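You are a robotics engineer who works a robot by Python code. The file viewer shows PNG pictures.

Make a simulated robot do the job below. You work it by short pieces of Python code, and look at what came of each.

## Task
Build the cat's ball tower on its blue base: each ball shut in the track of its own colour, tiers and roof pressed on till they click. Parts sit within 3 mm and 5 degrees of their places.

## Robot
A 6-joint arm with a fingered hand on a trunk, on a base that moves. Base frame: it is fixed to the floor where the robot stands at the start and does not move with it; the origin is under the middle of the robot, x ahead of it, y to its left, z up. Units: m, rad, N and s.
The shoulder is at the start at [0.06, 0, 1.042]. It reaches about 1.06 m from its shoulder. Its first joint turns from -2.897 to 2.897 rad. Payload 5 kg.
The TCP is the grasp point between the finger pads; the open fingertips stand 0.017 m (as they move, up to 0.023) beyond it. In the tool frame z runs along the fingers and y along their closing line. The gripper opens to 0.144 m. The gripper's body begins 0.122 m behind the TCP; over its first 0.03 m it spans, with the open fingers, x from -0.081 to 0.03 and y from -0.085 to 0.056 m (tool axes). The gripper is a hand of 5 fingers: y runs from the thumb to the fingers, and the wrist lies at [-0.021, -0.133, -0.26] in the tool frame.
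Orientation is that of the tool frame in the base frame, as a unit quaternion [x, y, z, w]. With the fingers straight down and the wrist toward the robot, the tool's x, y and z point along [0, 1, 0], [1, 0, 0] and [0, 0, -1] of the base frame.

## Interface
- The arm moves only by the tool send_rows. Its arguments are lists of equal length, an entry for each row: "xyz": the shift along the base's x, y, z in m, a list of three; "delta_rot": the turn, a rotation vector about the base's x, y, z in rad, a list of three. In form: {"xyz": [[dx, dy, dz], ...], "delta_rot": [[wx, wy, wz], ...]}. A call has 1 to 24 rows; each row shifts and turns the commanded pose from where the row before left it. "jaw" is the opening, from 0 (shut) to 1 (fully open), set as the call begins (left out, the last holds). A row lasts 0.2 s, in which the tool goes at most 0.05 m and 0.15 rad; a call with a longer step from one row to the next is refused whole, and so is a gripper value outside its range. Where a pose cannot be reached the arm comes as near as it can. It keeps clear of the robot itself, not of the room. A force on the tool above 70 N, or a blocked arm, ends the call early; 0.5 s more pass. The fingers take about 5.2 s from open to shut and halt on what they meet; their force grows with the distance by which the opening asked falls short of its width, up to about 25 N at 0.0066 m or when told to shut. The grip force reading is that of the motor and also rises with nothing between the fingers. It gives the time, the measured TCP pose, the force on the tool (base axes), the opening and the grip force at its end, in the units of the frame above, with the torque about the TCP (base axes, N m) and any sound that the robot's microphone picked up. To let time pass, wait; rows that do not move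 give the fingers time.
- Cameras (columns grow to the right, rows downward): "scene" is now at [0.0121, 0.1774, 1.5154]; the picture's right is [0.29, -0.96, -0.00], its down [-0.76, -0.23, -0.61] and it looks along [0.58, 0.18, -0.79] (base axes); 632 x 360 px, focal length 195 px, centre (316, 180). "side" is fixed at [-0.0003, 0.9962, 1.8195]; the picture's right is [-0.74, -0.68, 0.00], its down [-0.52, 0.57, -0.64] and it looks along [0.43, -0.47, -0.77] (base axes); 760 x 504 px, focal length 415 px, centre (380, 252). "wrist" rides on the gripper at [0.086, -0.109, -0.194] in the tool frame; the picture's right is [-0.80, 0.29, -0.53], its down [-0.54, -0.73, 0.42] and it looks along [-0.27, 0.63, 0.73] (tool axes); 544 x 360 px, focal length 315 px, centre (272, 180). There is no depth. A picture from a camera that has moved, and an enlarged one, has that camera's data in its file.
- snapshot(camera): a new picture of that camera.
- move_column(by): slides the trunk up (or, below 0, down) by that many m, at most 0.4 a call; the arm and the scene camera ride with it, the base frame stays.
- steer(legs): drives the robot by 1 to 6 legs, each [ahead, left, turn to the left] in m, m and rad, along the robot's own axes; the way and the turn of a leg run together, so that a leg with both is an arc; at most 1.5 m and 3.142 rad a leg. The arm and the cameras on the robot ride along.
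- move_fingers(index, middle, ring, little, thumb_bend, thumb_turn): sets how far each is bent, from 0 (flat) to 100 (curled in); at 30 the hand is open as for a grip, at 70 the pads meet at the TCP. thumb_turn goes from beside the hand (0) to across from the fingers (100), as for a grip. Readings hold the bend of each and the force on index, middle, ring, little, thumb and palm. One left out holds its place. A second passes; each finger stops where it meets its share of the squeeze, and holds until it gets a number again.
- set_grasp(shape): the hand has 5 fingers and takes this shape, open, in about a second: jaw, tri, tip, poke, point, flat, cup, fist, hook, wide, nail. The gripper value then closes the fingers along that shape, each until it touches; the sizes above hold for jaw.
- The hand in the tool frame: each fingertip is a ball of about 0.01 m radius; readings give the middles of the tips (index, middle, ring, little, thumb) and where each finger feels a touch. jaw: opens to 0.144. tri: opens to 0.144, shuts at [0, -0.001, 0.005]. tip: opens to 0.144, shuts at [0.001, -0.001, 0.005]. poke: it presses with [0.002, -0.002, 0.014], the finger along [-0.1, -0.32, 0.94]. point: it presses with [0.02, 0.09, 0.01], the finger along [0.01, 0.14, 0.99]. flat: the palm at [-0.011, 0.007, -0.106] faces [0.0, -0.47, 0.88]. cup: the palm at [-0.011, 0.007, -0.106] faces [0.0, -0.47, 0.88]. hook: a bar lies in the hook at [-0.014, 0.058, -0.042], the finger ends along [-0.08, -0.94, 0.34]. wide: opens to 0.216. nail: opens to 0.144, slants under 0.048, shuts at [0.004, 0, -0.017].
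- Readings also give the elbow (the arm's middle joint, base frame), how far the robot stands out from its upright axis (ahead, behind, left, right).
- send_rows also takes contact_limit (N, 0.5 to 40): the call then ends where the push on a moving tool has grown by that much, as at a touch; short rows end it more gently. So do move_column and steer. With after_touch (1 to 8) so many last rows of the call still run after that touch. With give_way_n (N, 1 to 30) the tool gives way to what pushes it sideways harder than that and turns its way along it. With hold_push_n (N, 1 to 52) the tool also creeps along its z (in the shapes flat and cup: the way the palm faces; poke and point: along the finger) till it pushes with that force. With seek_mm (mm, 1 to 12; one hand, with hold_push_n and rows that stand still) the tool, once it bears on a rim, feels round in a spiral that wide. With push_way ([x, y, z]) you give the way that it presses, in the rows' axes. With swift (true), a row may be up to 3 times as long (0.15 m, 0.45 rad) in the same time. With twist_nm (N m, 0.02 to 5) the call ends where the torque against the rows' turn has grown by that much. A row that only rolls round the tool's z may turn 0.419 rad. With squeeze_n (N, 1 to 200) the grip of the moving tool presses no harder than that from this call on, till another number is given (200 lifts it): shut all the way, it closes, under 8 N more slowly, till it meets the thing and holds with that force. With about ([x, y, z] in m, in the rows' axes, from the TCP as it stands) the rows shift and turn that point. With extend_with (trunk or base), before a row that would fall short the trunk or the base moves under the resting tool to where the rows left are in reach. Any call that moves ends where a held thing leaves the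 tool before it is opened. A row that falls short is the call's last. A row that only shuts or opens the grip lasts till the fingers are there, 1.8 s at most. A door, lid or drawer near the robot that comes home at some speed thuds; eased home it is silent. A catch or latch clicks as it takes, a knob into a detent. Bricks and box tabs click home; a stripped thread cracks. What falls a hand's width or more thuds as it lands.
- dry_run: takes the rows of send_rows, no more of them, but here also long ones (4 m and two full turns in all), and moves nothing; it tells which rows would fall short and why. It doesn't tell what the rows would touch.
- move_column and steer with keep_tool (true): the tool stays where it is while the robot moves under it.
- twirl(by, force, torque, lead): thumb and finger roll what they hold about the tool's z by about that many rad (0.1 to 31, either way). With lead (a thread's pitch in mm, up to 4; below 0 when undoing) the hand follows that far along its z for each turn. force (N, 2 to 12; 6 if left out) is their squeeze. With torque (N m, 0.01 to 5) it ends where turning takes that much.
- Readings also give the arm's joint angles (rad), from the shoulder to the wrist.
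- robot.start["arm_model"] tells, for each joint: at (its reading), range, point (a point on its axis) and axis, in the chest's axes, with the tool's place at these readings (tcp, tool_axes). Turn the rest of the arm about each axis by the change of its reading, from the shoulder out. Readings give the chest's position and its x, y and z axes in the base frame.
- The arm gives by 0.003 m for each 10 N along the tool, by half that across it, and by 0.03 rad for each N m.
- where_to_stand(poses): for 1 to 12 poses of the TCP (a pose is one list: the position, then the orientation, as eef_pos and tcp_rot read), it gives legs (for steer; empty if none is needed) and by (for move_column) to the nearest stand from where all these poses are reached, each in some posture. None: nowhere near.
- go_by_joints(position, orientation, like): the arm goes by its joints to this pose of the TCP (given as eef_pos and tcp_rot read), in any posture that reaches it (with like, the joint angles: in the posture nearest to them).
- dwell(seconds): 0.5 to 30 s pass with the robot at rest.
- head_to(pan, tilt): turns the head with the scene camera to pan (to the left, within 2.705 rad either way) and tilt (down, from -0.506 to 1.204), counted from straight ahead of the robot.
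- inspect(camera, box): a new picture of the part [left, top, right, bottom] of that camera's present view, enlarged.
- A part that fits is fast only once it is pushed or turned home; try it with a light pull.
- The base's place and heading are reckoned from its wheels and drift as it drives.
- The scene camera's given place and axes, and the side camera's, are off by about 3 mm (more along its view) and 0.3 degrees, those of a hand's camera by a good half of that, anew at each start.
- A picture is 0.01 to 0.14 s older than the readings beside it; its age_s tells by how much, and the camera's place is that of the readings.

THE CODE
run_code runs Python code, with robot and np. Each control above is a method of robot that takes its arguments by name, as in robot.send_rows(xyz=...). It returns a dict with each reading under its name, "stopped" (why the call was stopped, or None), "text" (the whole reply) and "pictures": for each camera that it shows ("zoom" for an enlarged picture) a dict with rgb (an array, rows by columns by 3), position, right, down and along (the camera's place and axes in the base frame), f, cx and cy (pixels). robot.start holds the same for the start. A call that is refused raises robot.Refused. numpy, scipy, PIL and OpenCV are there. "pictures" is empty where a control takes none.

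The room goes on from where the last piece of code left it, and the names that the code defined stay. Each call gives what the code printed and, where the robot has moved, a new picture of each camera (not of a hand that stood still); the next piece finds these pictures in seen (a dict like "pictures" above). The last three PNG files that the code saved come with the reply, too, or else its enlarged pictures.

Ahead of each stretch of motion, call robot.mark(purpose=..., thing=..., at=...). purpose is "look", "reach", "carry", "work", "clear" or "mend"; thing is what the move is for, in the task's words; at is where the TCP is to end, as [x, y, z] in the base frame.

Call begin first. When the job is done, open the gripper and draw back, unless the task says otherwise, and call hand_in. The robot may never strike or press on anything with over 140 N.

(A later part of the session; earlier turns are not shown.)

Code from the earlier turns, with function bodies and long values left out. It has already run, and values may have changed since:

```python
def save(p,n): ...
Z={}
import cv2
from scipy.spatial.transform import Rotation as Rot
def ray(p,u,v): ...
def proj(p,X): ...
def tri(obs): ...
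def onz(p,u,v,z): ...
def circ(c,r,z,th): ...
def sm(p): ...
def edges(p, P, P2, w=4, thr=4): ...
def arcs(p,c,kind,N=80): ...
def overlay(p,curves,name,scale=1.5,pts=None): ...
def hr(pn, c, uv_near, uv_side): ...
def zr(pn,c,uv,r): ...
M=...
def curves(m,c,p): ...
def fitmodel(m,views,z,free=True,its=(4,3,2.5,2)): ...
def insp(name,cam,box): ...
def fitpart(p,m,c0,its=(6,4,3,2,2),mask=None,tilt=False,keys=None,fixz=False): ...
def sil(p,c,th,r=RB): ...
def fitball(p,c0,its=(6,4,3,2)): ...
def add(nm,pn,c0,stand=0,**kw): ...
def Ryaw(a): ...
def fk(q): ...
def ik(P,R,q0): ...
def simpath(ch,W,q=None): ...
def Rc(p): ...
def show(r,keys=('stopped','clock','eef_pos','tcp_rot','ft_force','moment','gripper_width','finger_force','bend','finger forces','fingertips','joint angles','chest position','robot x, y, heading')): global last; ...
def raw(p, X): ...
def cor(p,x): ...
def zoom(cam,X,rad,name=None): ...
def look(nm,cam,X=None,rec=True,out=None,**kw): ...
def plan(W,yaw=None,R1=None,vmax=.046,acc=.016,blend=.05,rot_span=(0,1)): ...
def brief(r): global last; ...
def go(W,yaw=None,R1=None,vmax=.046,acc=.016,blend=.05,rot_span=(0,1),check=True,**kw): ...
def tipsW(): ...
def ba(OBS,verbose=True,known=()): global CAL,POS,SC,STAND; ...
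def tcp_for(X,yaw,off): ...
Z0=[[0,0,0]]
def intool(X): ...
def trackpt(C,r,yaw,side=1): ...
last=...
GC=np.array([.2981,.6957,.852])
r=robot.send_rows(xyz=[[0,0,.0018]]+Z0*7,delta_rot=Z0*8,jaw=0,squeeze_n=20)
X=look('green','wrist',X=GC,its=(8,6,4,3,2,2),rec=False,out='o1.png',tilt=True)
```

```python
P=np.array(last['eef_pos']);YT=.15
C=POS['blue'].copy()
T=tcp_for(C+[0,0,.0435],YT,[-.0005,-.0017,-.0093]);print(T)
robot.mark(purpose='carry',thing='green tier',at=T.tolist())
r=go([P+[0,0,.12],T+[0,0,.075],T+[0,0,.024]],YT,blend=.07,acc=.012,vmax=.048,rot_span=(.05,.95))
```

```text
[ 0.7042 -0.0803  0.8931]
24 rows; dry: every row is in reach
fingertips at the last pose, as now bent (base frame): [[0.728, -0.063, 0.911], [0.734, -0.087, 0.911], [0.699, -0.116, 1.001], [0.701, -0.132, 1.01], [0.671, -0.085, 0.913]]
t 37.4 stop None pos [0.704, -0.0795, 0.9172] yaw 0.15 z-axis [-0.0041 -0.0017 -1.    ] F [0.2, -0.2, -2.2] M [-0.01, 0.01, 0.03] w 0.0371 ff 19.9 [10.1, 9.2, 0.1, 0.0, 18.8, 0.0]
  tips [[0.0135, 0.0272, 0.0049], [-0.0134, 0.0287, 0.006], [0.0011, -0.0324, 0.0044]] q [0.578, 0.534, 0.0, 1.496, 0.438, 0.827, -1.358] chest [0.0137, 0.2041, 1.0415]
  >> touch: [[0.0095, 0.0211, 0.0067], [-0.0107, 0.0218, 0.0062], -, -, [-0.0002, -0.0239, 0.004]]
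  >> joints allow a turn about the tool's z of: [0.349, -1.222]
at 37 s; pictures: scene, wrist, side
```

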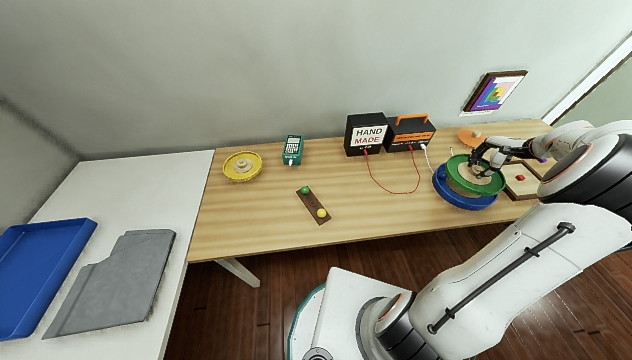

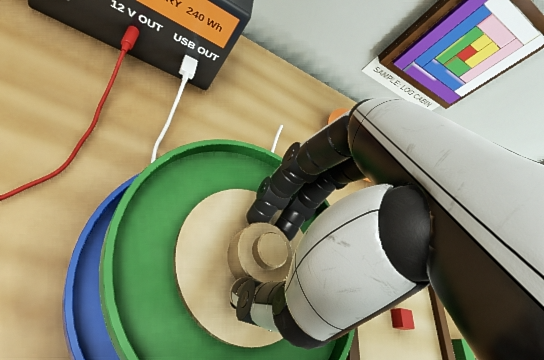

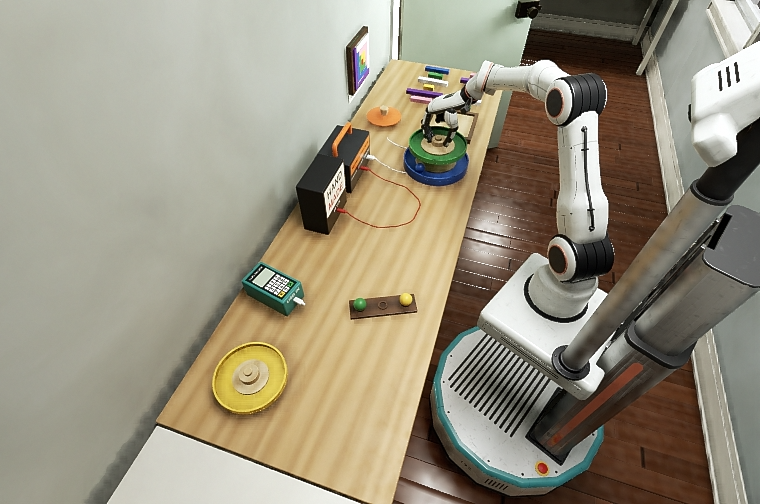

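```python
def inworld(v): return np.array(last['eef_pos'])+Rot.from_quat(last['tcp_rot']).apply(v)
def pair(top,Xt,low,Xl,cams=('wrist','side','scene'),lowkeys=('rimo','rimi','isl'),its=(6,4,3,2,2)):
    out={}
    for cam in cams:
        pn=zoom(cam,(np.array(Xt)+Xl)/2,.15);p=Z[pn]
        xt,qt,c1=fitpart(p,M[top],raw(p,Xt),its=its,tilt=True)
        k='rimo' if 'rimo' in M[top] else 'disc';r_,dz=M[top][k][:2];t=np.linspace(0,6.28,90)
        hull=cv2.convexHull(np.r_[proj(p,circ(xt,r_,xt[2]+dz,t)),proj(p,circ(xt,r_,xt[2]+dz-(.02 if k=='rimo' else .005),t))].astype(np.float32))
        mask=lambda q:np.array([cv2.pointPolygonTest(hull,(float(a),float(b)),True)<-3 for a,b in q])
        xl,ql,c2=fitpart(p,M[low],raw(p,Xl),its=(3,2,2),mask=mask,keys=list(lowkeys),fixz=True)
        xf,qf,_=fitpart(p,M[top],raw(p,Xt),its=its,tilt=True,fixz=True)
        tl=np.r_[xt[3:],0]+Rc(p)@CAL[cam][3:]
        print(cam,'top',cor(p,xt[:3]),qt,'fixz',cor(p,xf[:3]),'tilt',tl[:2],'low',cor(p,xl),ql)
        out[cam]=(cor(p,xt[:3]),tl[:2],cor(p,xl));overlay(p,c1+c2,f'o_{cam}.png')
    return out
o=pair('green',inworld([-.0005,-.0017,-.0093]),'blue',POS['blue']);print(intool(o['wrist'][0]))
```

```text
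wrist top [ 0.7036 -0.0815  0.9272] (0.25, 483) fixz [   3481.457     4019.5136 -902116.1017] tilt [0.0041 0.0166] low [ 0.7029 -0.0817  0.8589] (0.24, 63)
side top [ 0.7032 -0.08    0.9266] (0.27, 635) fixz [  -235.6416    -13.2351 -42650.8123] tilt [-0.0006  0.0165] low [ 0.7026 -0.0812  0.8589] (0.24, 257)
scene top [ 0.7036 -0.0807  0.9258] (0.25, 621) fixz [  0.6655   0.1818 -35.9269] tilt [0.0001 0.0154] low [ 0.7023 -0.0812  0.8589] (0.25, 250)
[-0.0019 -0.0008 -0.01  ]
at 37 s; pictures: o_wrist.png, o_side.png, o_scene.png
```

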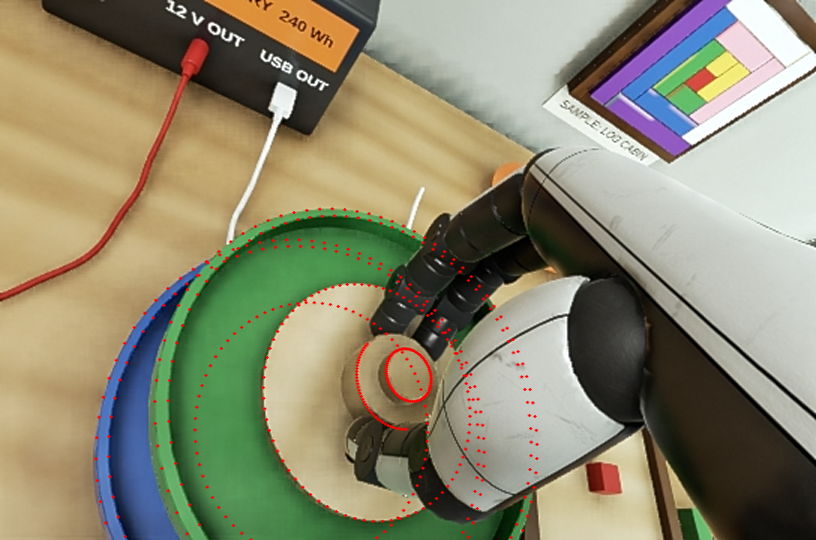

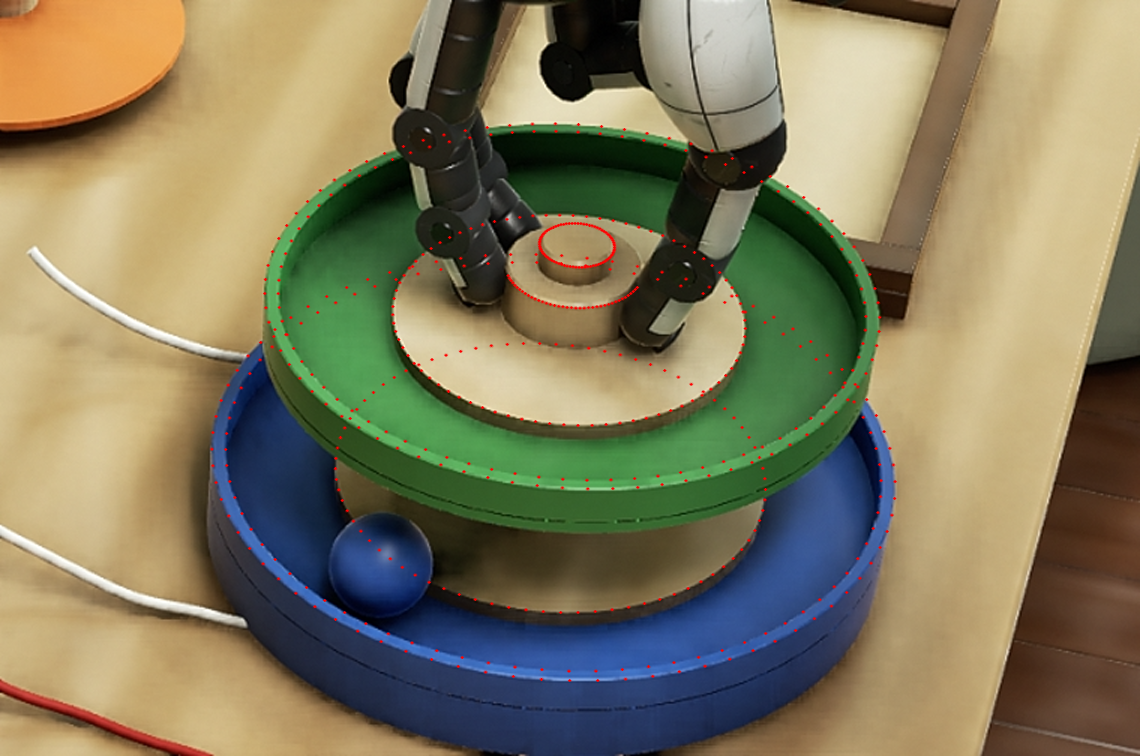

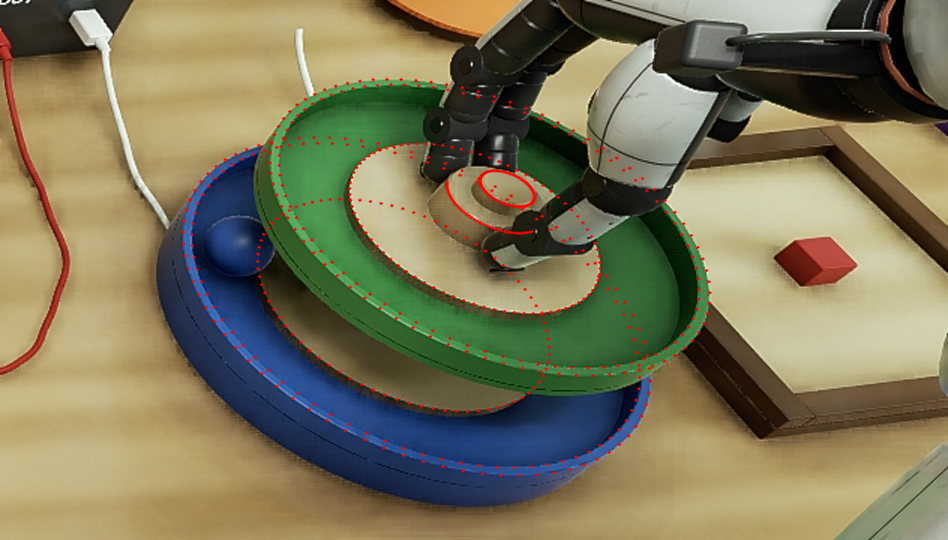

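```python
robot.mark(purpose='carry',thing='green tier',at=[.7033,-.080,.893])
d=[[-.0004,-.0003,-.004],[-.0003,-.0002,-.005],[0,0,-.004]]+[[0,0,-.0025]]*6
w=[[-.0005,-.007,0]]*2+Z0*7
r=robot.send_rows(xyz=d,delta_rot=w,contact_limit=6);brief(r)
```

```text
t 39.8 stop stopped in row 9: the force on the tool changed by as much as was asked; the commanded pose now lies on the row's line, as far along as the tool got pos [0.7041, -0.0786, 0.895] yaw 0.149 z-axis [ 0.0087 -0.0022 -1.    ] F [1.7, -0.5, -1.5] M [0.02, 0.04, -0.02] w 0.0368 ff 20.2 [10.0, 10.8, 0.0, 0.1, 19.6, 0.1]
  tips [[0.0135, 0.0272, 0.0049], [-0.0134, 0.0287, 0.006], [0.0002, -0.0321, 0.004]] q [0.581, 0.548, 0.0, 1.536, 0.517, 0.768, -1.417] chest [0.0138, 0.204, 1.0414]
  >> touch: [[0.009, 0.0216, 0.0056], [-0.0108, 0.0219, 0.0054], -, -, [-0.0011, -0.0251, 0.0054]]
  >> joints allow a turn about the tool's z of: [0.349, -1.222]
  >> heard: snap
  >> stopped in row 9: the force on the tool changed by as much as was asked; the commanded pose now lies on the row's line, as far along as the tool got
at 40 s; pictures: scene, wrist, side
```

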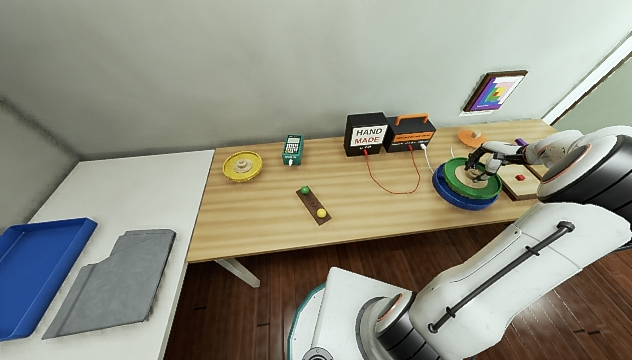

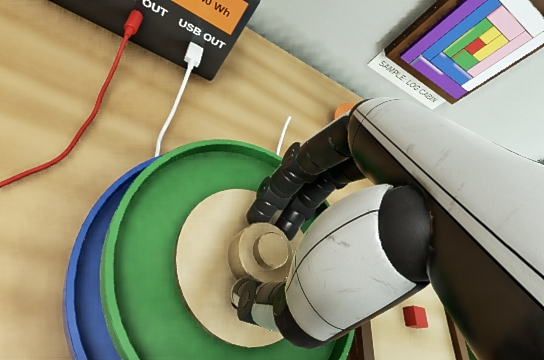

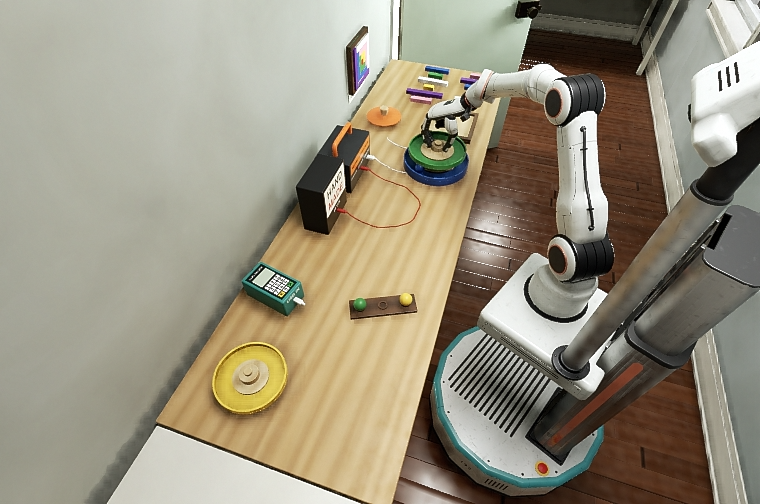

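```python
def pair(top,Xt,low,Xl,cams=('wrist','side','scene'),lowkeys=('rimo','rimi','isl'),its=(6,4,3,2,2),pics=('side',)):
    out={}
    for cam in cams:
        pn=zoom(cam,(np.array(Xt)+Xl)/2,.15);p=Z[pn]
        xt,qt,c1=fitpart(p,M[top],raw(p,Xt),its=its,tilt=True)
        k='rimo' if 'rimo' in M[top] else 'disc';r_,dz=M[top][k][:2];t=np.linspace(0,6.28,90)
        hull=cv2.convexHull(np.r_[proj(p,circ(xt,r_,xt[2]+dz,t)),proj(p,circ(xt,r_,xt[2]+dz-(.02 if k=='rimo' else .005),t))].astype(np.float32))
        mask=lambda q:np.array([cv2.pointPolygonTest(hull,(float(a),float(b)),True)<-3 for a,b in q])
        x0=raw(p,Xl);xl,ql,c2=fitpart(p,M[low],x0,its=(3,2,2),mask=mask,keys=list(lowkeys),fixz=True);xl[2]=x0[2]
        tl=np.r_[xt[3:],0]+Rc(p)@CAL[cam][3:]
        print(cam,'top',cor(p,xt[:3]),qt,'tilt',tl[:2],'low',cor(p,xl),ql)
        out[cam]=(cor(p,xt[:3]),tl[:2],cor(p,xl))
        if cam in pics:overlay(p,c1+c2,f'o_{cam}.png')
    return out
o=pair('green',inworld([-.0015,-.001,-.0097]),'blue',POS['blue']);print(intool(o['wrist'][0]))
```

```text
wrist top [ 0.702  -0.0834  0.9046] (0.25, 488) tilt [0.0057 0.0061] low [ 0.7019 -0.083   0.8589] (0.25, 65)
side top [ 0.7033 -0.0817  0.9033] (0.26, 630) tilt [0.0003 0.0035] low [ 0.7028 -0.0813  0.8589] (0.25, 229)
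scene top [ 0.7028 -0.0815  0.9034] (0.25, 629) tilt [0.0017 0.0037] low [ 0.7022 -0.0812  0.8589] (0.25, 217)
[-0.0045 -0.0027 -0.0096]
at 40 s; pictures: o_side.png
```

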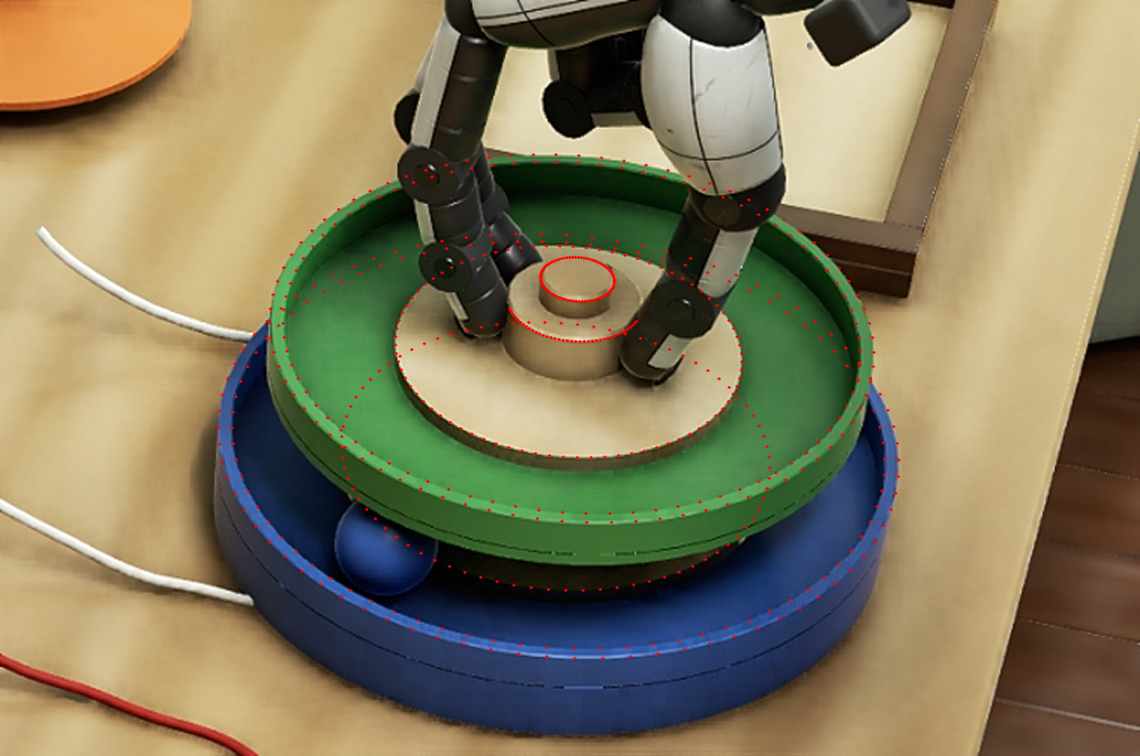

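```python
robot.mark(purpose='work',thing='green tier',at=[.7035,-.0795,.893])
r=robot.send_rows(xyz=[[0,0,-.0015]]*4+Z0*2,delta_rot=Z0*6,contact_limit=20);brief(r)
```

```text
t 41.2 stop None pos [0.7039, -0.0787, 0.8949] yaw 0.149 z-axis [ 0.0102 -0.0035 -0.9999] F [1.3, 1.3, 9.1] M [-0.01, 0.16, 0.02] w 0.0368 ff 20.1 [11.7, 12.8, 0.0, 0.0, 25.0, 0.1]
  tips [[0.0135, 0.0272, 0.0049], [-0.0134, 0.0287, 0.006], [0.0002, -0.0321, 0.004]] q [0.581, 0.55, 0.0, 1.536, 0.52, 0.766, -1.419] chest [0.0132, 0.2043, 1.0416]
  >> mean force: [1.04, 0.51, 8.56]
  >> touch: [[0.0096, 0.022, 0.007], [-0.0102, 0.023, 0.0071], -, -, [0.0005, -0.0267, 0.0076]]
  >> joints allow a turn about the tool's z of: [0.349, -1.222]
at 41 s; pictures: scene, wrist, side
```

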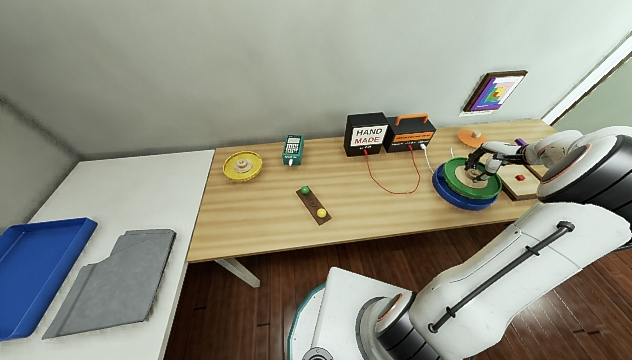

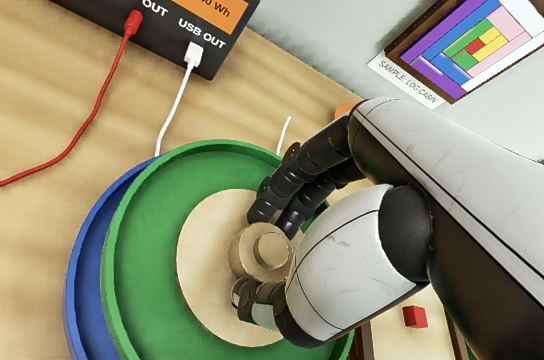

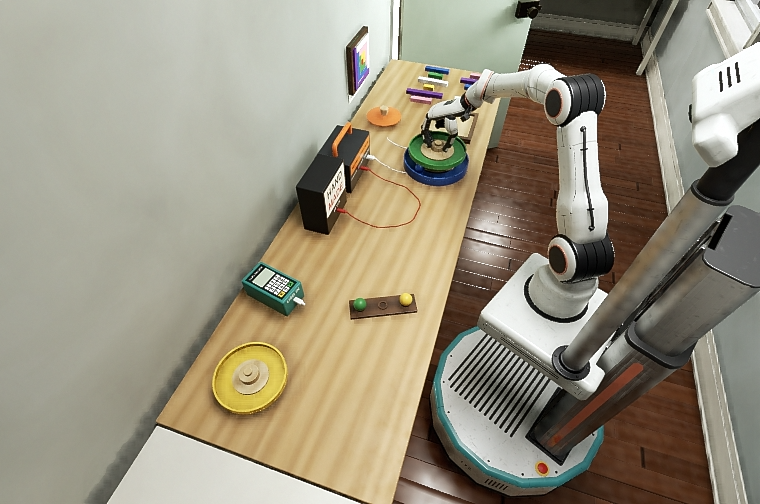

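```python
robot.mark(purpose='work',thing='green tier',at=[.7039,-.0787,.896])
r=robot.send_rows(xyz=[[0,0,.0028]]*3+Z0*3,delta_rot=Z0*6);brief(r)
```

```text
t 42.8 stop None pos [0.7024, -0.0795, 0.8991] yaw 0.149 z-axis [ 0.0102 -0.0035 -0.9999] F [-0.6, 0.8, -1.4] M [-0.01, 0.01, -0.01] w 0.0365 ff 20.5 [10.0, 10.8, 0.1, 0.0, 20.0, 0.0]
  tips [[0.0135, 0.0272, 0.0049], [-0.0134, 0.0287, 0.006], [0.0002, -0.0321, 0.004]] q [0.581, 0.545, 0.0, 1.536, 0.511, 0.773, -1.414] chest [0.0137, 0.204, 1.0416]
  >> mean force: [1.33, -0.56, -5.09]
  >> touch: [[0.0089, 0.021, 0.0061], [-0.0121, 0.0216, 0.006], -, -, [-0.0011, -0.0239, 0.0044]]
  >> joints allow a turn about the tool's z of: [0.349, -1.222]
  >> heard: pop
at 43 s; pictures: scene, wrist, side
```

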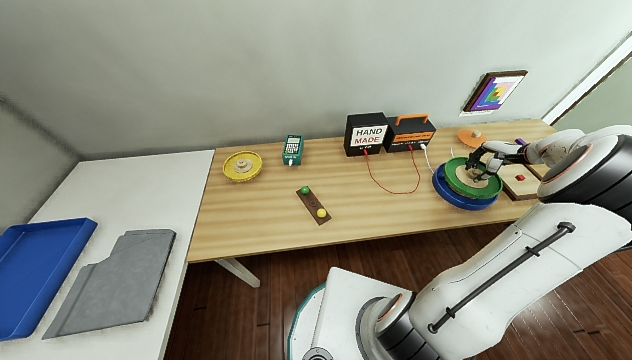

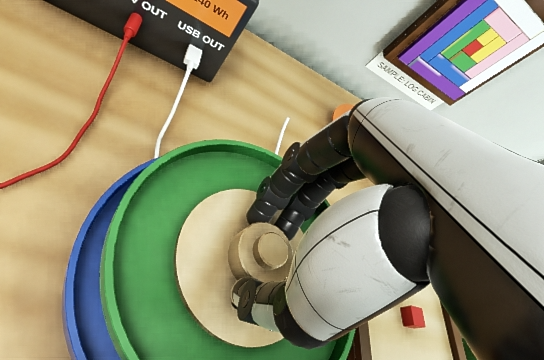

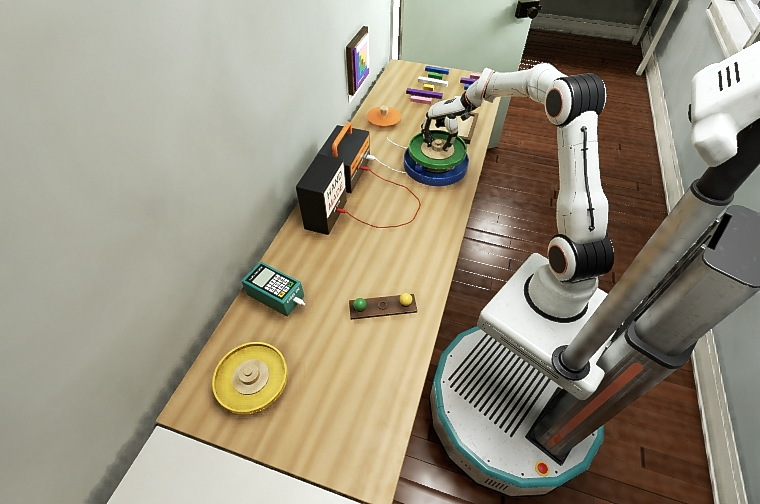

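```python
o=pair('green',[.7028,-.0815,.9034],'blue',POS['blue'],cams=('side','scene'))
```

```text
side top [ 0.7019 -0.081   0.9076] (0.26, 640) tilt [-0.0037 -0.0003] low [ 0.7021 -0.081   0.8589] (0.25, 232)
scene top [ 0.7019 -0.0814  0.9071] (0.26, 632) tilt [-0.0021  0.0015] low [ 0.7017 -0.0811  0.8589] (0.25, 226)
at 43 s; pictures: o_side.png
```

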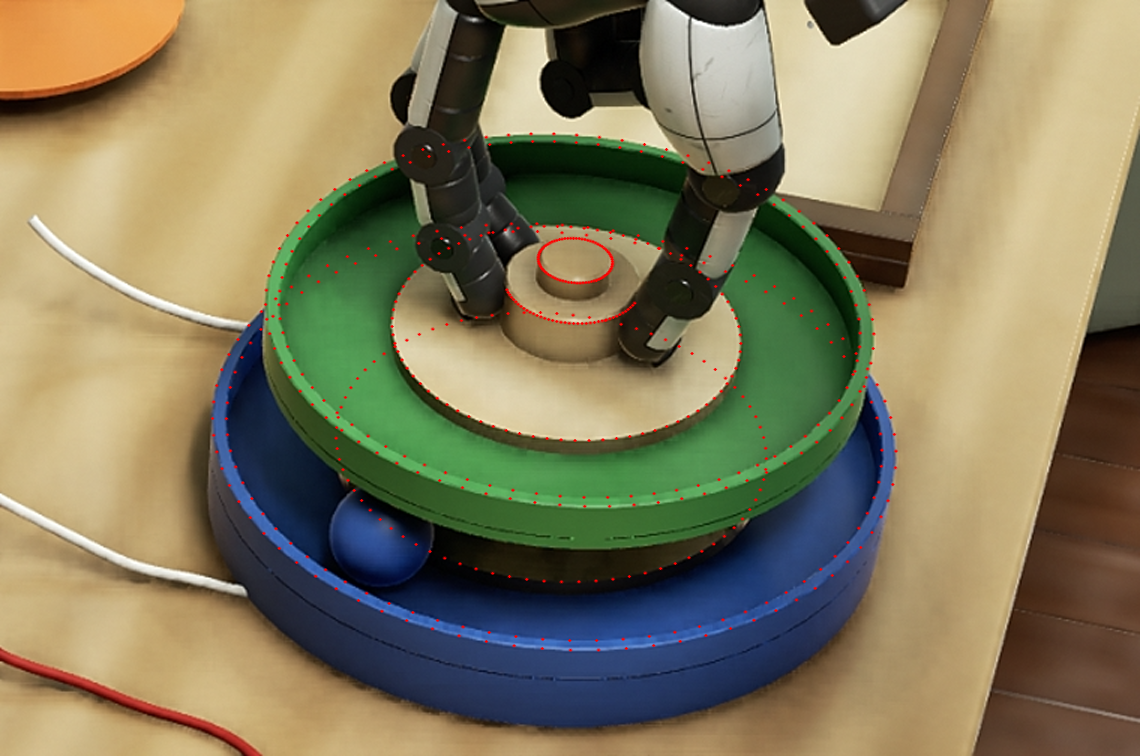

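```python
robot.mark(purpose='mend',thing='green tier',at=[.7024,-.0795,.907])
r=robot.send_rows(xyz=[[0,0,.004]]*2,delta_rot=Z0*2);brief(r)
robot.mark(purpose='work',thing='green tier',at=[.7024,-.0795,.894])
r=robot.send_rows(xyz=[[0,0,-.003]]*3+[[0,0,-.002]]*6+Z0*3,delta_rot=Z0*12,contact_limit=30);brief(r)
```

```text
t 43.5 stop None pos [0.7029, -0.0787, 0.9052] yaw 0.149 z-axis [ 0.0087 -0.0022 -1.    ] F [-0.3, 0.5, -2.5] M [-0.03, 0.0, 0.03] w 0.0365 ff 19.9 [10.0, 10.7, 0.0, 0.1, 20.1, 0.0]
  tips [[0.0135, 0.0272, 0.0049], [-0.0134, 0.0287, 0.006], [0.0002, -0.0321, 0.004]] q [0.581, 0.534, 0.0, 1.532, 0.499, 0.784, -1.403] chest [0.0136, 0.2041, 1.0415]
  >> touch: [[0.0092, 0.0213, 0.0064], [-0.0114, 0.0229, 0.0056], -, -, [-0.001, -0.0246, 0.0054]]
  >> joints allow a turn about the tool's z of: [0.349, -1.222]
t 46.1 stop None pos [0.7018, -0.0791, 0.8948] yaw 0.149 z-axis [ 0.0058 -0.0024 -1.    ] F [-1.5, 2.2, 16.3] M [0.08, 0.33, 0.05] w 0.037 ff 20.2 [15.6, 10.5, 0.0, 0.0, 31.5, 0.0]
  tips [[0.0135, 0.0272, 0.0049], [-0.0125, 0.0292, 0.0055], [0.0002, -0.0321, 0.004]] q [0.581, 0.557, 0.0, 1.527, 0.51, 0.773, -1.414] chest [0.0118, 0.2059, 1.0417]
  >> mean force: [-2.54, 2.97, 16.84]
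  >> touch: [[0.009, 0.0246, 0.0101], [-0.0117, 0.022, 0.0053], -, -, [0.0009, -0.0293, 0.0092]]
  >> joints allow a turn about the tool's z of: [0.349, -1.222]
  >> heard: snap
at 46 s; pictures: scene, wrist, side
```

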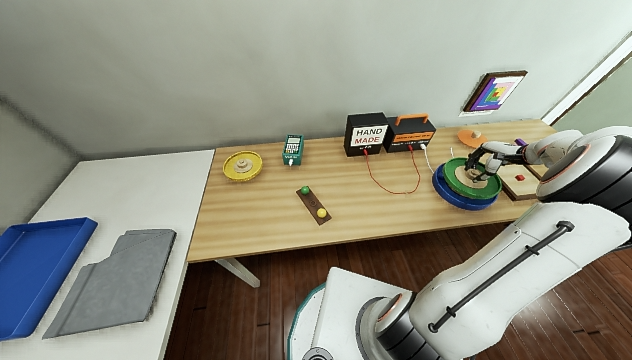

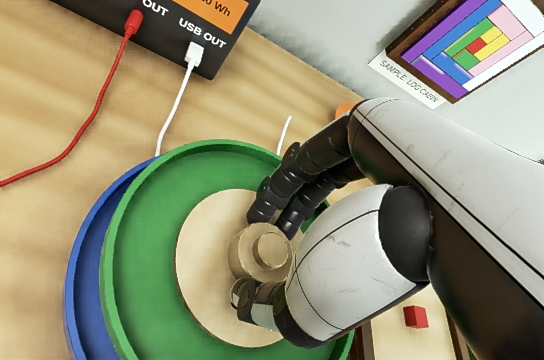

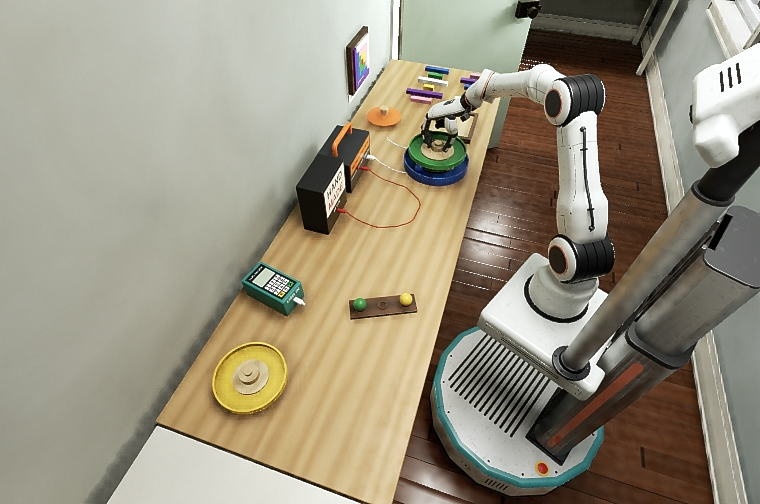

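```python
o=pair('green',[.7022,-.0812,.9034],'blue',POS['blue'],cams=('side','scene'))
```

```text
side top [ 0.7023 -0.081   0.9038] (0.26, 640) tilt [0.0006 0.0033] low [ 0.7021 -0.081   0.8589] (0.25, 230)
scene top [ 0.7025 -0.0814  0.9031] (0.26, 620) tilt [0.0012 0.0036] low [ 0.7017 -0.081   0.8589] (0.25, 216)
at 46 s; pictures: o_side.png
```

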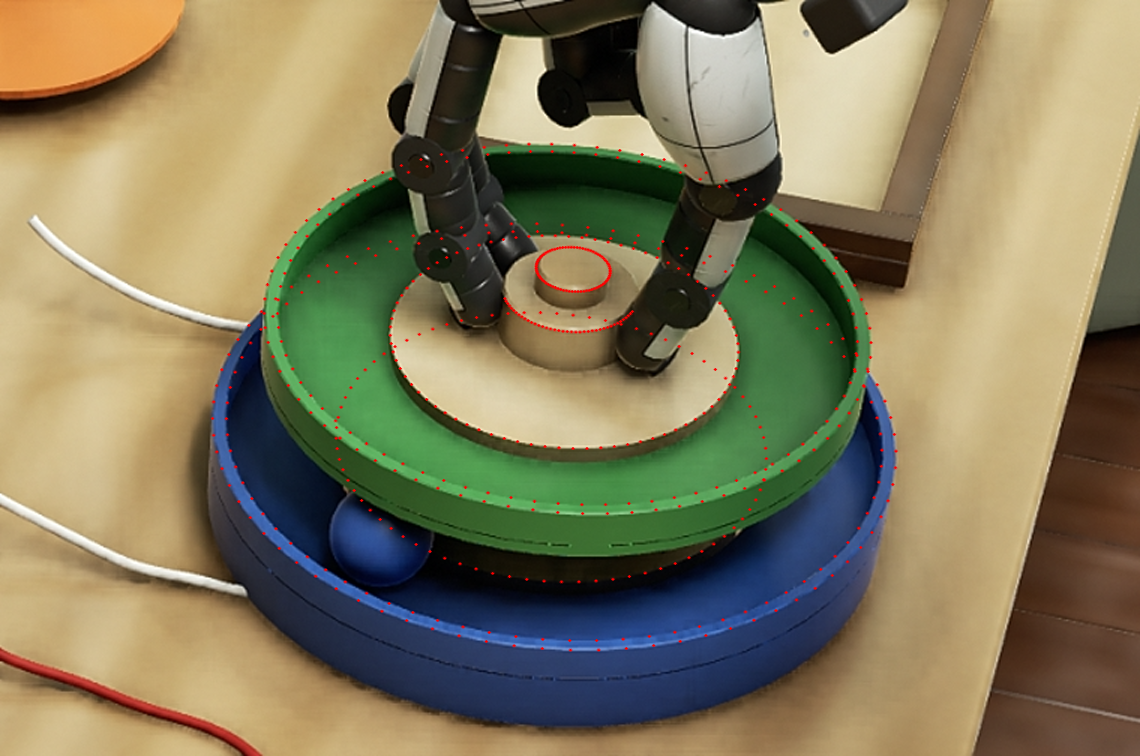

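```python
robot.mark(purpose='work',thing='green tier',at=[.7024,-.0791,.8955])
r=robot.send_rows(xyz=[[0,0,.004],[0,0,.004],[0,0,.002],[0,0,.0008]]+Z0*4,delta_rot=Z0*8);brief(r)
```

```text
t 47.8 stop None pos [0.7015, -0.0789, 0.8951] yaw 0.149 z-axis [ 0.0074 -0.0037 -1.    ] F [2.1, -1.3, -5.4] M [0.0, 0.03, 0.03] w 0.0368 ff 20.2 [10.3, 10.9, 0.0, 0.0, 19.0, 0.0]
  tips [[0.0135, 0.0272, 0.0049], [-0.0117, 0.0293, 0.0051], [0.0002, -0.0321, 0.004]] q [0.581, 0.548, 0.0, 1.538, 0.515, 0.77, -1.417] chest [0.015, 0.2058, 1.0424]
  >> mean force: [1.88, -0.65, -5.04]
  >> touch: [[0.0095, 0.0217, 0.0057], [-0.0117, 0.0216, 0.0052], -, -, [-0.0004, -0.0235, 0.004]]
  >> joints allow a turn about the tool's z of: [0.349, -1.222]
at 48 s; pictures: scene, wrist, side
```

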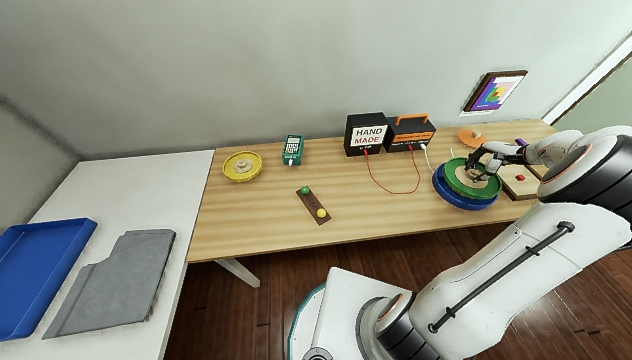

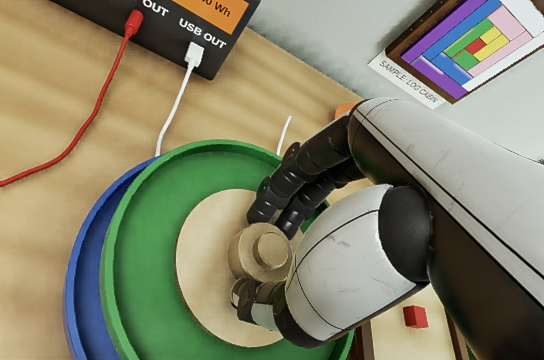

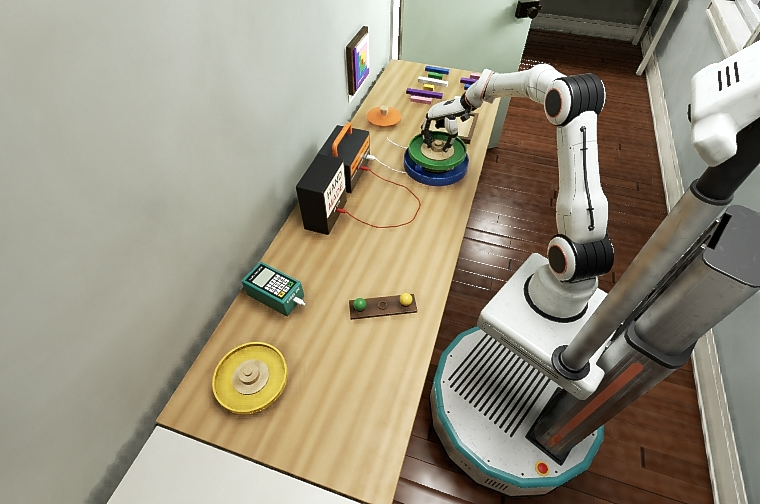

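```python
P=np.array(last['eef_pos'])
robot.mark(purpose='clear',thing='green tier',at=P.tolist())
r=robot.send_rows(xyz=Z0,delta_rot=Z0,jaw=.42);brief(r)
assert r['gripper_width']>.055 and 'pop' not in r['text']
BOFF=np.array([0,-.001,.003]);G=tcp_for(POS['b_g'],YT,BOFF)
robot.mark(purpose='reach',thing='green ball',at=G.tolist())
r=go([P+[0,0,.085],G+[0,0,.12],G+[0,0,.05]],YT,blend=.06,acc=.014,check=False)
```

```text
t 49.3 stop None pos [0.703, -0.0782, 0.8959] yaw 0.149 z-axis [ 0.0087 -0.0022 -1.    ] F [-0.6, 0.1, -0.9] M [0.0, 0.01, 0.0] w 0.0613 ff 0.0 [0.1, 0.0, 0.0, 0.1, 0.0, 0.0]
  tips [[0.0124, 0.0409, 0.0049], [-0.0125, 0.0402, 0.0048], [-0.0005, -0.0425, 0.0037]] q [0.581, 0.546, 0.0, 1.538, 0.517, 0.768, -1.417] chest [0.0146, 0.206, 1.0424]
  >> mean force: [0.27, -0.01, -1.55]
  >> joints allow a turn about the tool's z of: [0.349, -1.222]
t 54.6 stop None pos [0.4623, 0.5712, 0.8803] yaw 0.153 z-axis [ 0.0041  0.0017 -1.    ] F [0.0, 0.5, -0.2] M [0.02, -0.01, 0.02] w 0.0614 ff 0.0 [0.0, 0.0, 0.0, 0.1, 0.0, 0.0]
  tips [[0.0124, 0.0409, 0.0049], [-0.0125, 0.0402, 0.0048], [-0.0005, -0.0425, 0.0037]] q [-0.887, 0.131, 0.0, 2.178, -1.108, 0.604, 1.36] chest [0.0132, 0.2053, 1.0417]
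  >> joints allow a turn about the tool's z of: [3.142, -0.349]
at 55 s; pictures: scene, wrist, side
```

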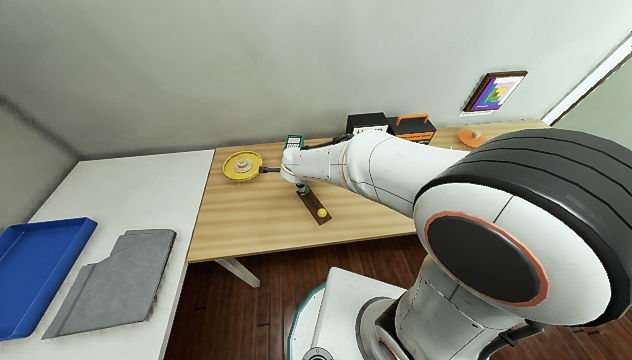

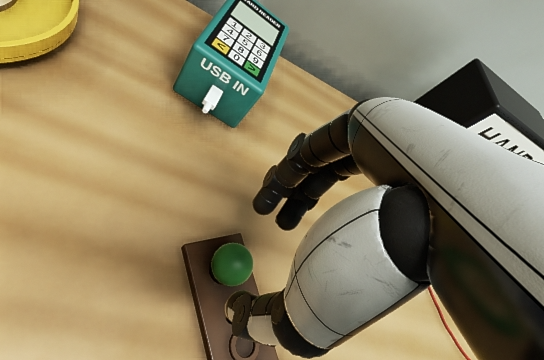

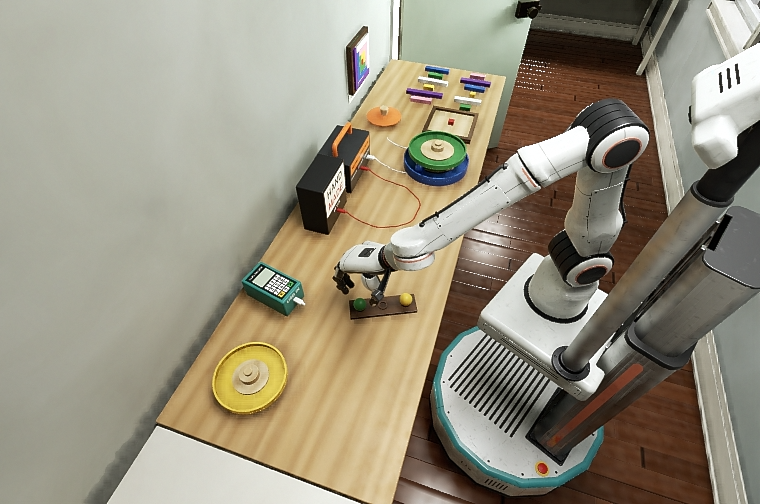

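```python
Xg=look('b_g','wrist',its=(16,10,6,4,3,2),rec=False,out='o1.png');print(POS['b_g'],intool(Xg))
o=pair('green',[.7022,-.0812,.9034],'blue',POS['blue'],cams=('side',))
```

```text
b_g wrist41 raw [0.4614 0.5731 0.8262] cor [0.462  0.5743 0.8281] (0.26, 72)
[0.4621 0.5729 0.8291] [ 0.0031 -0.      0.0522]
side top [ 0.7025 -0.0813  0.9034] (0.26, 681) tilt [0.0017 0.0034] low [ 0.7021 -0.081   0.8589] (0.25, 230)
at 55 s; pictures: o1.png, o_side.png
```

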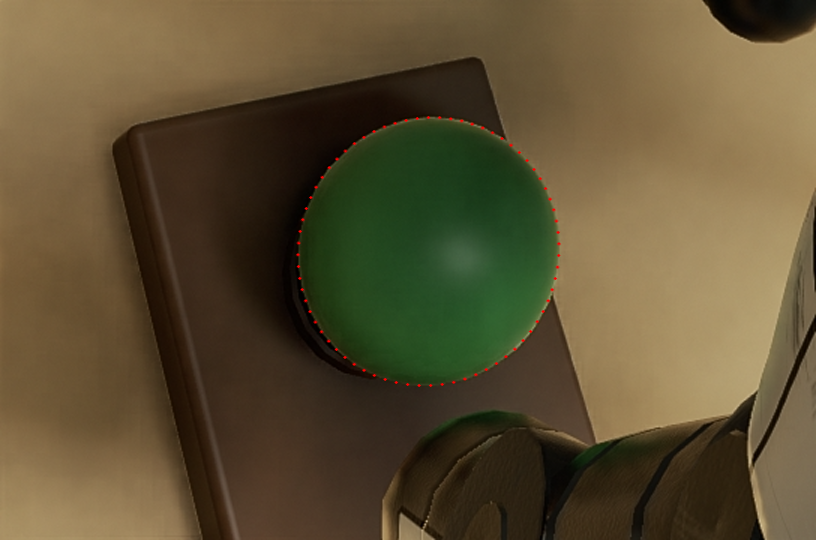

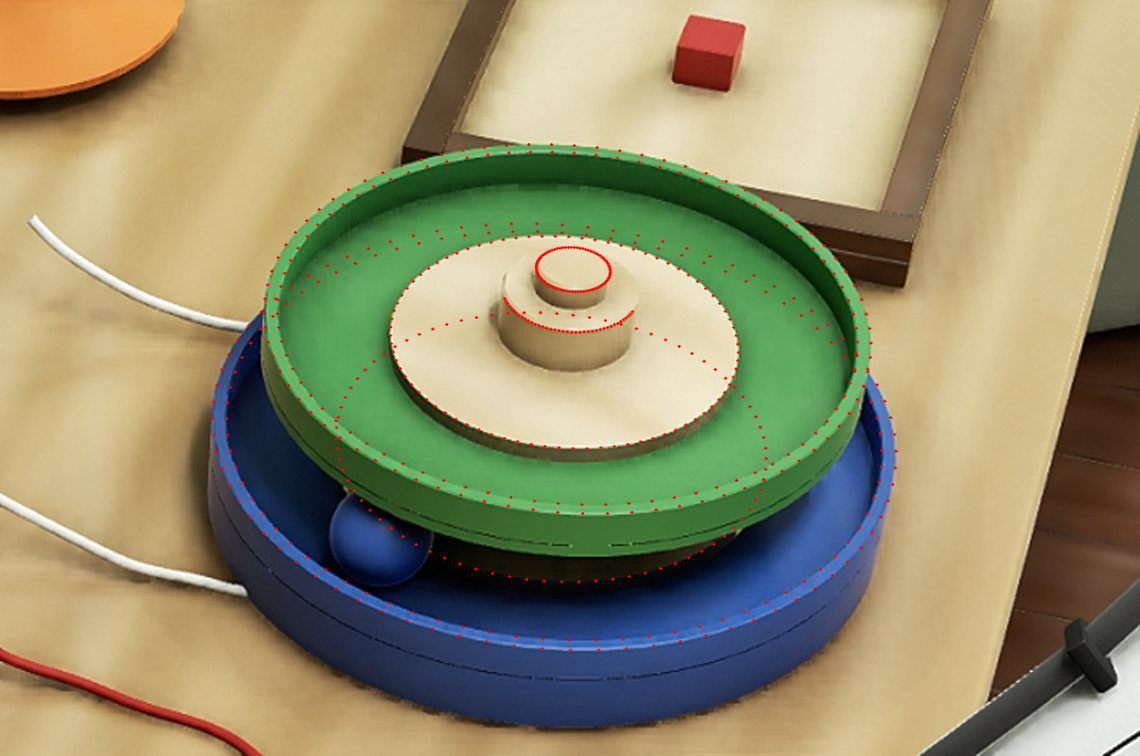

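```python
def fresh(cam): seen[cam]=robot.snapshot(camera=cam)['pictures'][cam]
G=tcp_for([.462,.5735,.8288],YT,BOFF)
robot.mark(purpose='reach',thing='green ball',at=G.tolist())
r=go([G],YT,acc=.007,check=False)
fresh('wrist');X=look('b_g','wrist',its=(16,10,6,4,3,2),rec=False,out='o1.png');print(intool(X))
assert np.linalg.norm(intool(X)-BOFF)<.005
r=robot.send_rows(xyz=Z0,delta_rot=Z0,jaw=0,squeeze_n=8);brief(r)
```

```text
t 56.0 stop None pos [0.4625, 0.5725, 0.8323] yaw 0.153 z-axis [-0.0028 -0.0002 -1.    ] F [0.1, -0.5, -0.2] M [-0.03, -0.02, 0.03] w 0.0614 ff 0.1 [0.0, 0.0, 0.0, 0.1, 0.1, 0.1]
  tips [[0.0124, 0.0409, 0.0049], [-0.0125, 0.0402, 0.0048], [-0.0005, -0.0425, 0.0037]] q [-0.888, 0.23, 0.0, 2.196, -1.272, 0.538, 1.585] chest [0.0133, 0.2054, 1.0417]
  >> joints allow a turn about the tool's z of: [3.142, -0.349]
b_g wrist43 raw [0.4624 0.5724 0.8267] cor [0.4629 0.5735 0.8286] (0.27, 71)
[0.0009 0.0005 0.0037]
t 58.1 stop None pos [0.4625, 0.5724, 0.8325] yaw 0.153 z-axis [ 0.  0. -1.] F [0.0, -1.3, -0.3] M [0.02, -0.01, 0.0] w 0.0284 ff 8.5 [3.5, 3.7, 0.0, 0.0, 6.9, 0.1]
  tips [[0.0117, 0.0242, 0.0067], [-0.0113, 0.023, 0.0046], [0.0015, -0.025, 0.0043]] q [-0.888, 0.23, 0.0, 2.196, -1.274, 0.539, 1.587] chest [0.0133, 0.2054, 1.0417]
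  >> mean force: [-0.06, -0.09, 0.29]
  >> touch: [[0.009, 0.0171, 0.0053], [-0.0078, 0.0148, 0.0039], -, -, [0.0, -0.0174, 0.0037]]
  >> joints allow a turn about the tool's z of: [3.142, -0.349]
at 58 s; pictures: scene, wrist, side, o1.png
```

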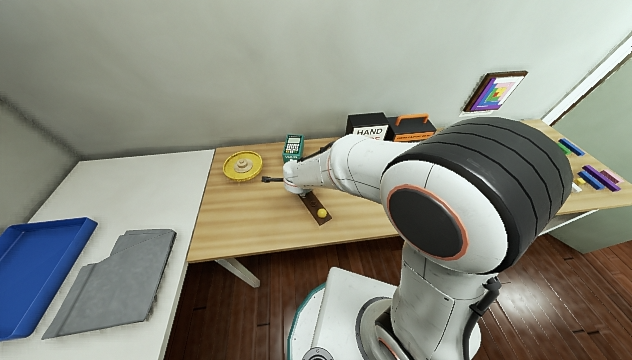

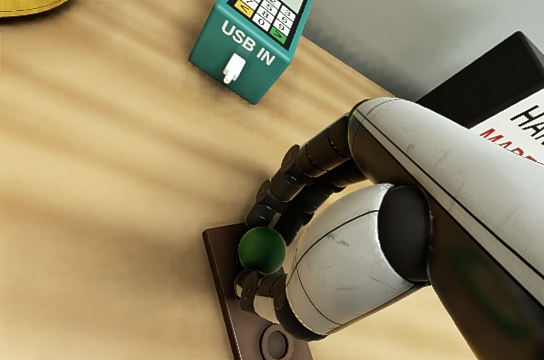

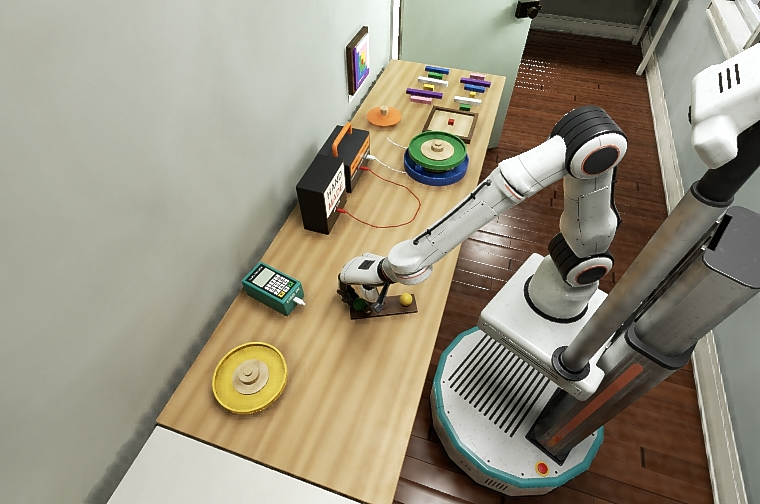

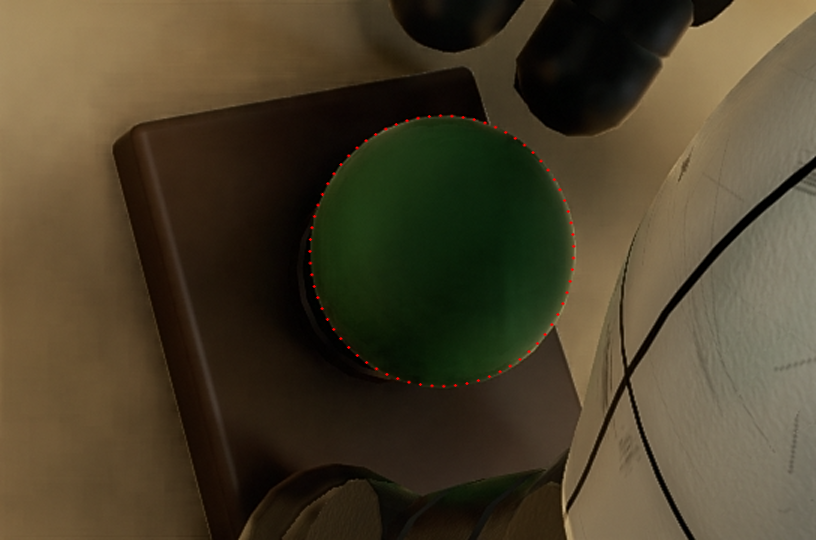

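```python
CG=np.array([.7024,-.0813,.9035]);P=np.array(last['eef_pos'])
T=trackpt(CG,.0775,YT)+[0,0,.008];print(T)
robot.mark(purpose='carry',thing='green ball',at=T.tolist())
r=go([P+[0,0,.12],T+[0,0,.085],T+[0,0,.028]],YT,blend=.07,acc=.012,check=False)
fresh('wrist');fresh('scene')
Xb=look('b_g','wrist',X=inworld([.001,-.001,.003]),its=(10,6,4,3,2),rec=False);print(intool(Xb))
Xc=look('green','wrist',X=CG,its=(6,4,3,2,2),rec=False,out='o1.png');look('green','scene',X=CG,its=(6,4,3,2,2),rec=False,out='o2.png')
print('radius',np.linalg.norm((Xb-Xc)[:2]))
```

```text
[ 0.6758 -0.0085  0.8925]
t 63.2 stop None pos [0.6775, -0.0091, 0.9195] yaw 0.143 z-axis [-0.0043  0.0011 -1.    ] F [-0.2, 0.3, -0.3] M [0.01, 0.01, 0.0] w 0.0284 ff 8.2 [3.6, 3.7, 0.0, 0.1, 7.1, 0.0]
  tips [[0.0117, 0.0242, 0.0067], [-0.0113, 0.023, 0.0046], [0.0015, -0.025, 0.0043]] q [0.494, 0.377, 0.0, 1.728, 0.496, 0.7, -1.295] chest [0.0134, 0.2052, 1.0421]
  >> touch: [[0.0093, 0.0175, 0.0049], [-0.008, 0.0159, 0.0045], -, -, [-0.0005, -0.0167, 0.0044]]
  >> joints allow a turn about the tool's z of: [0.175, -1.571]
b_g wrist44 raw [ 0.6761 -0.0088  0.9151] cor [ 0.6766 -0.0078  0.917 ] (0.26, 63)
[ 0.0014 -0.0007  0.0025]
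green wrist45 raw [ 0.7009 -0.0822  0.9028] cor [ 0.7014 -0.0811  0.9045] (0.37, 281)
green scene46 raw [ 0.6992 -0.0863  0.9104] cor [ 0.701  -0.0804  0.9047] (0.25, 508)
radius 0.07743878701469623
at 63 s; pictures: scene, wrist, side, o1.png, o2.png
```

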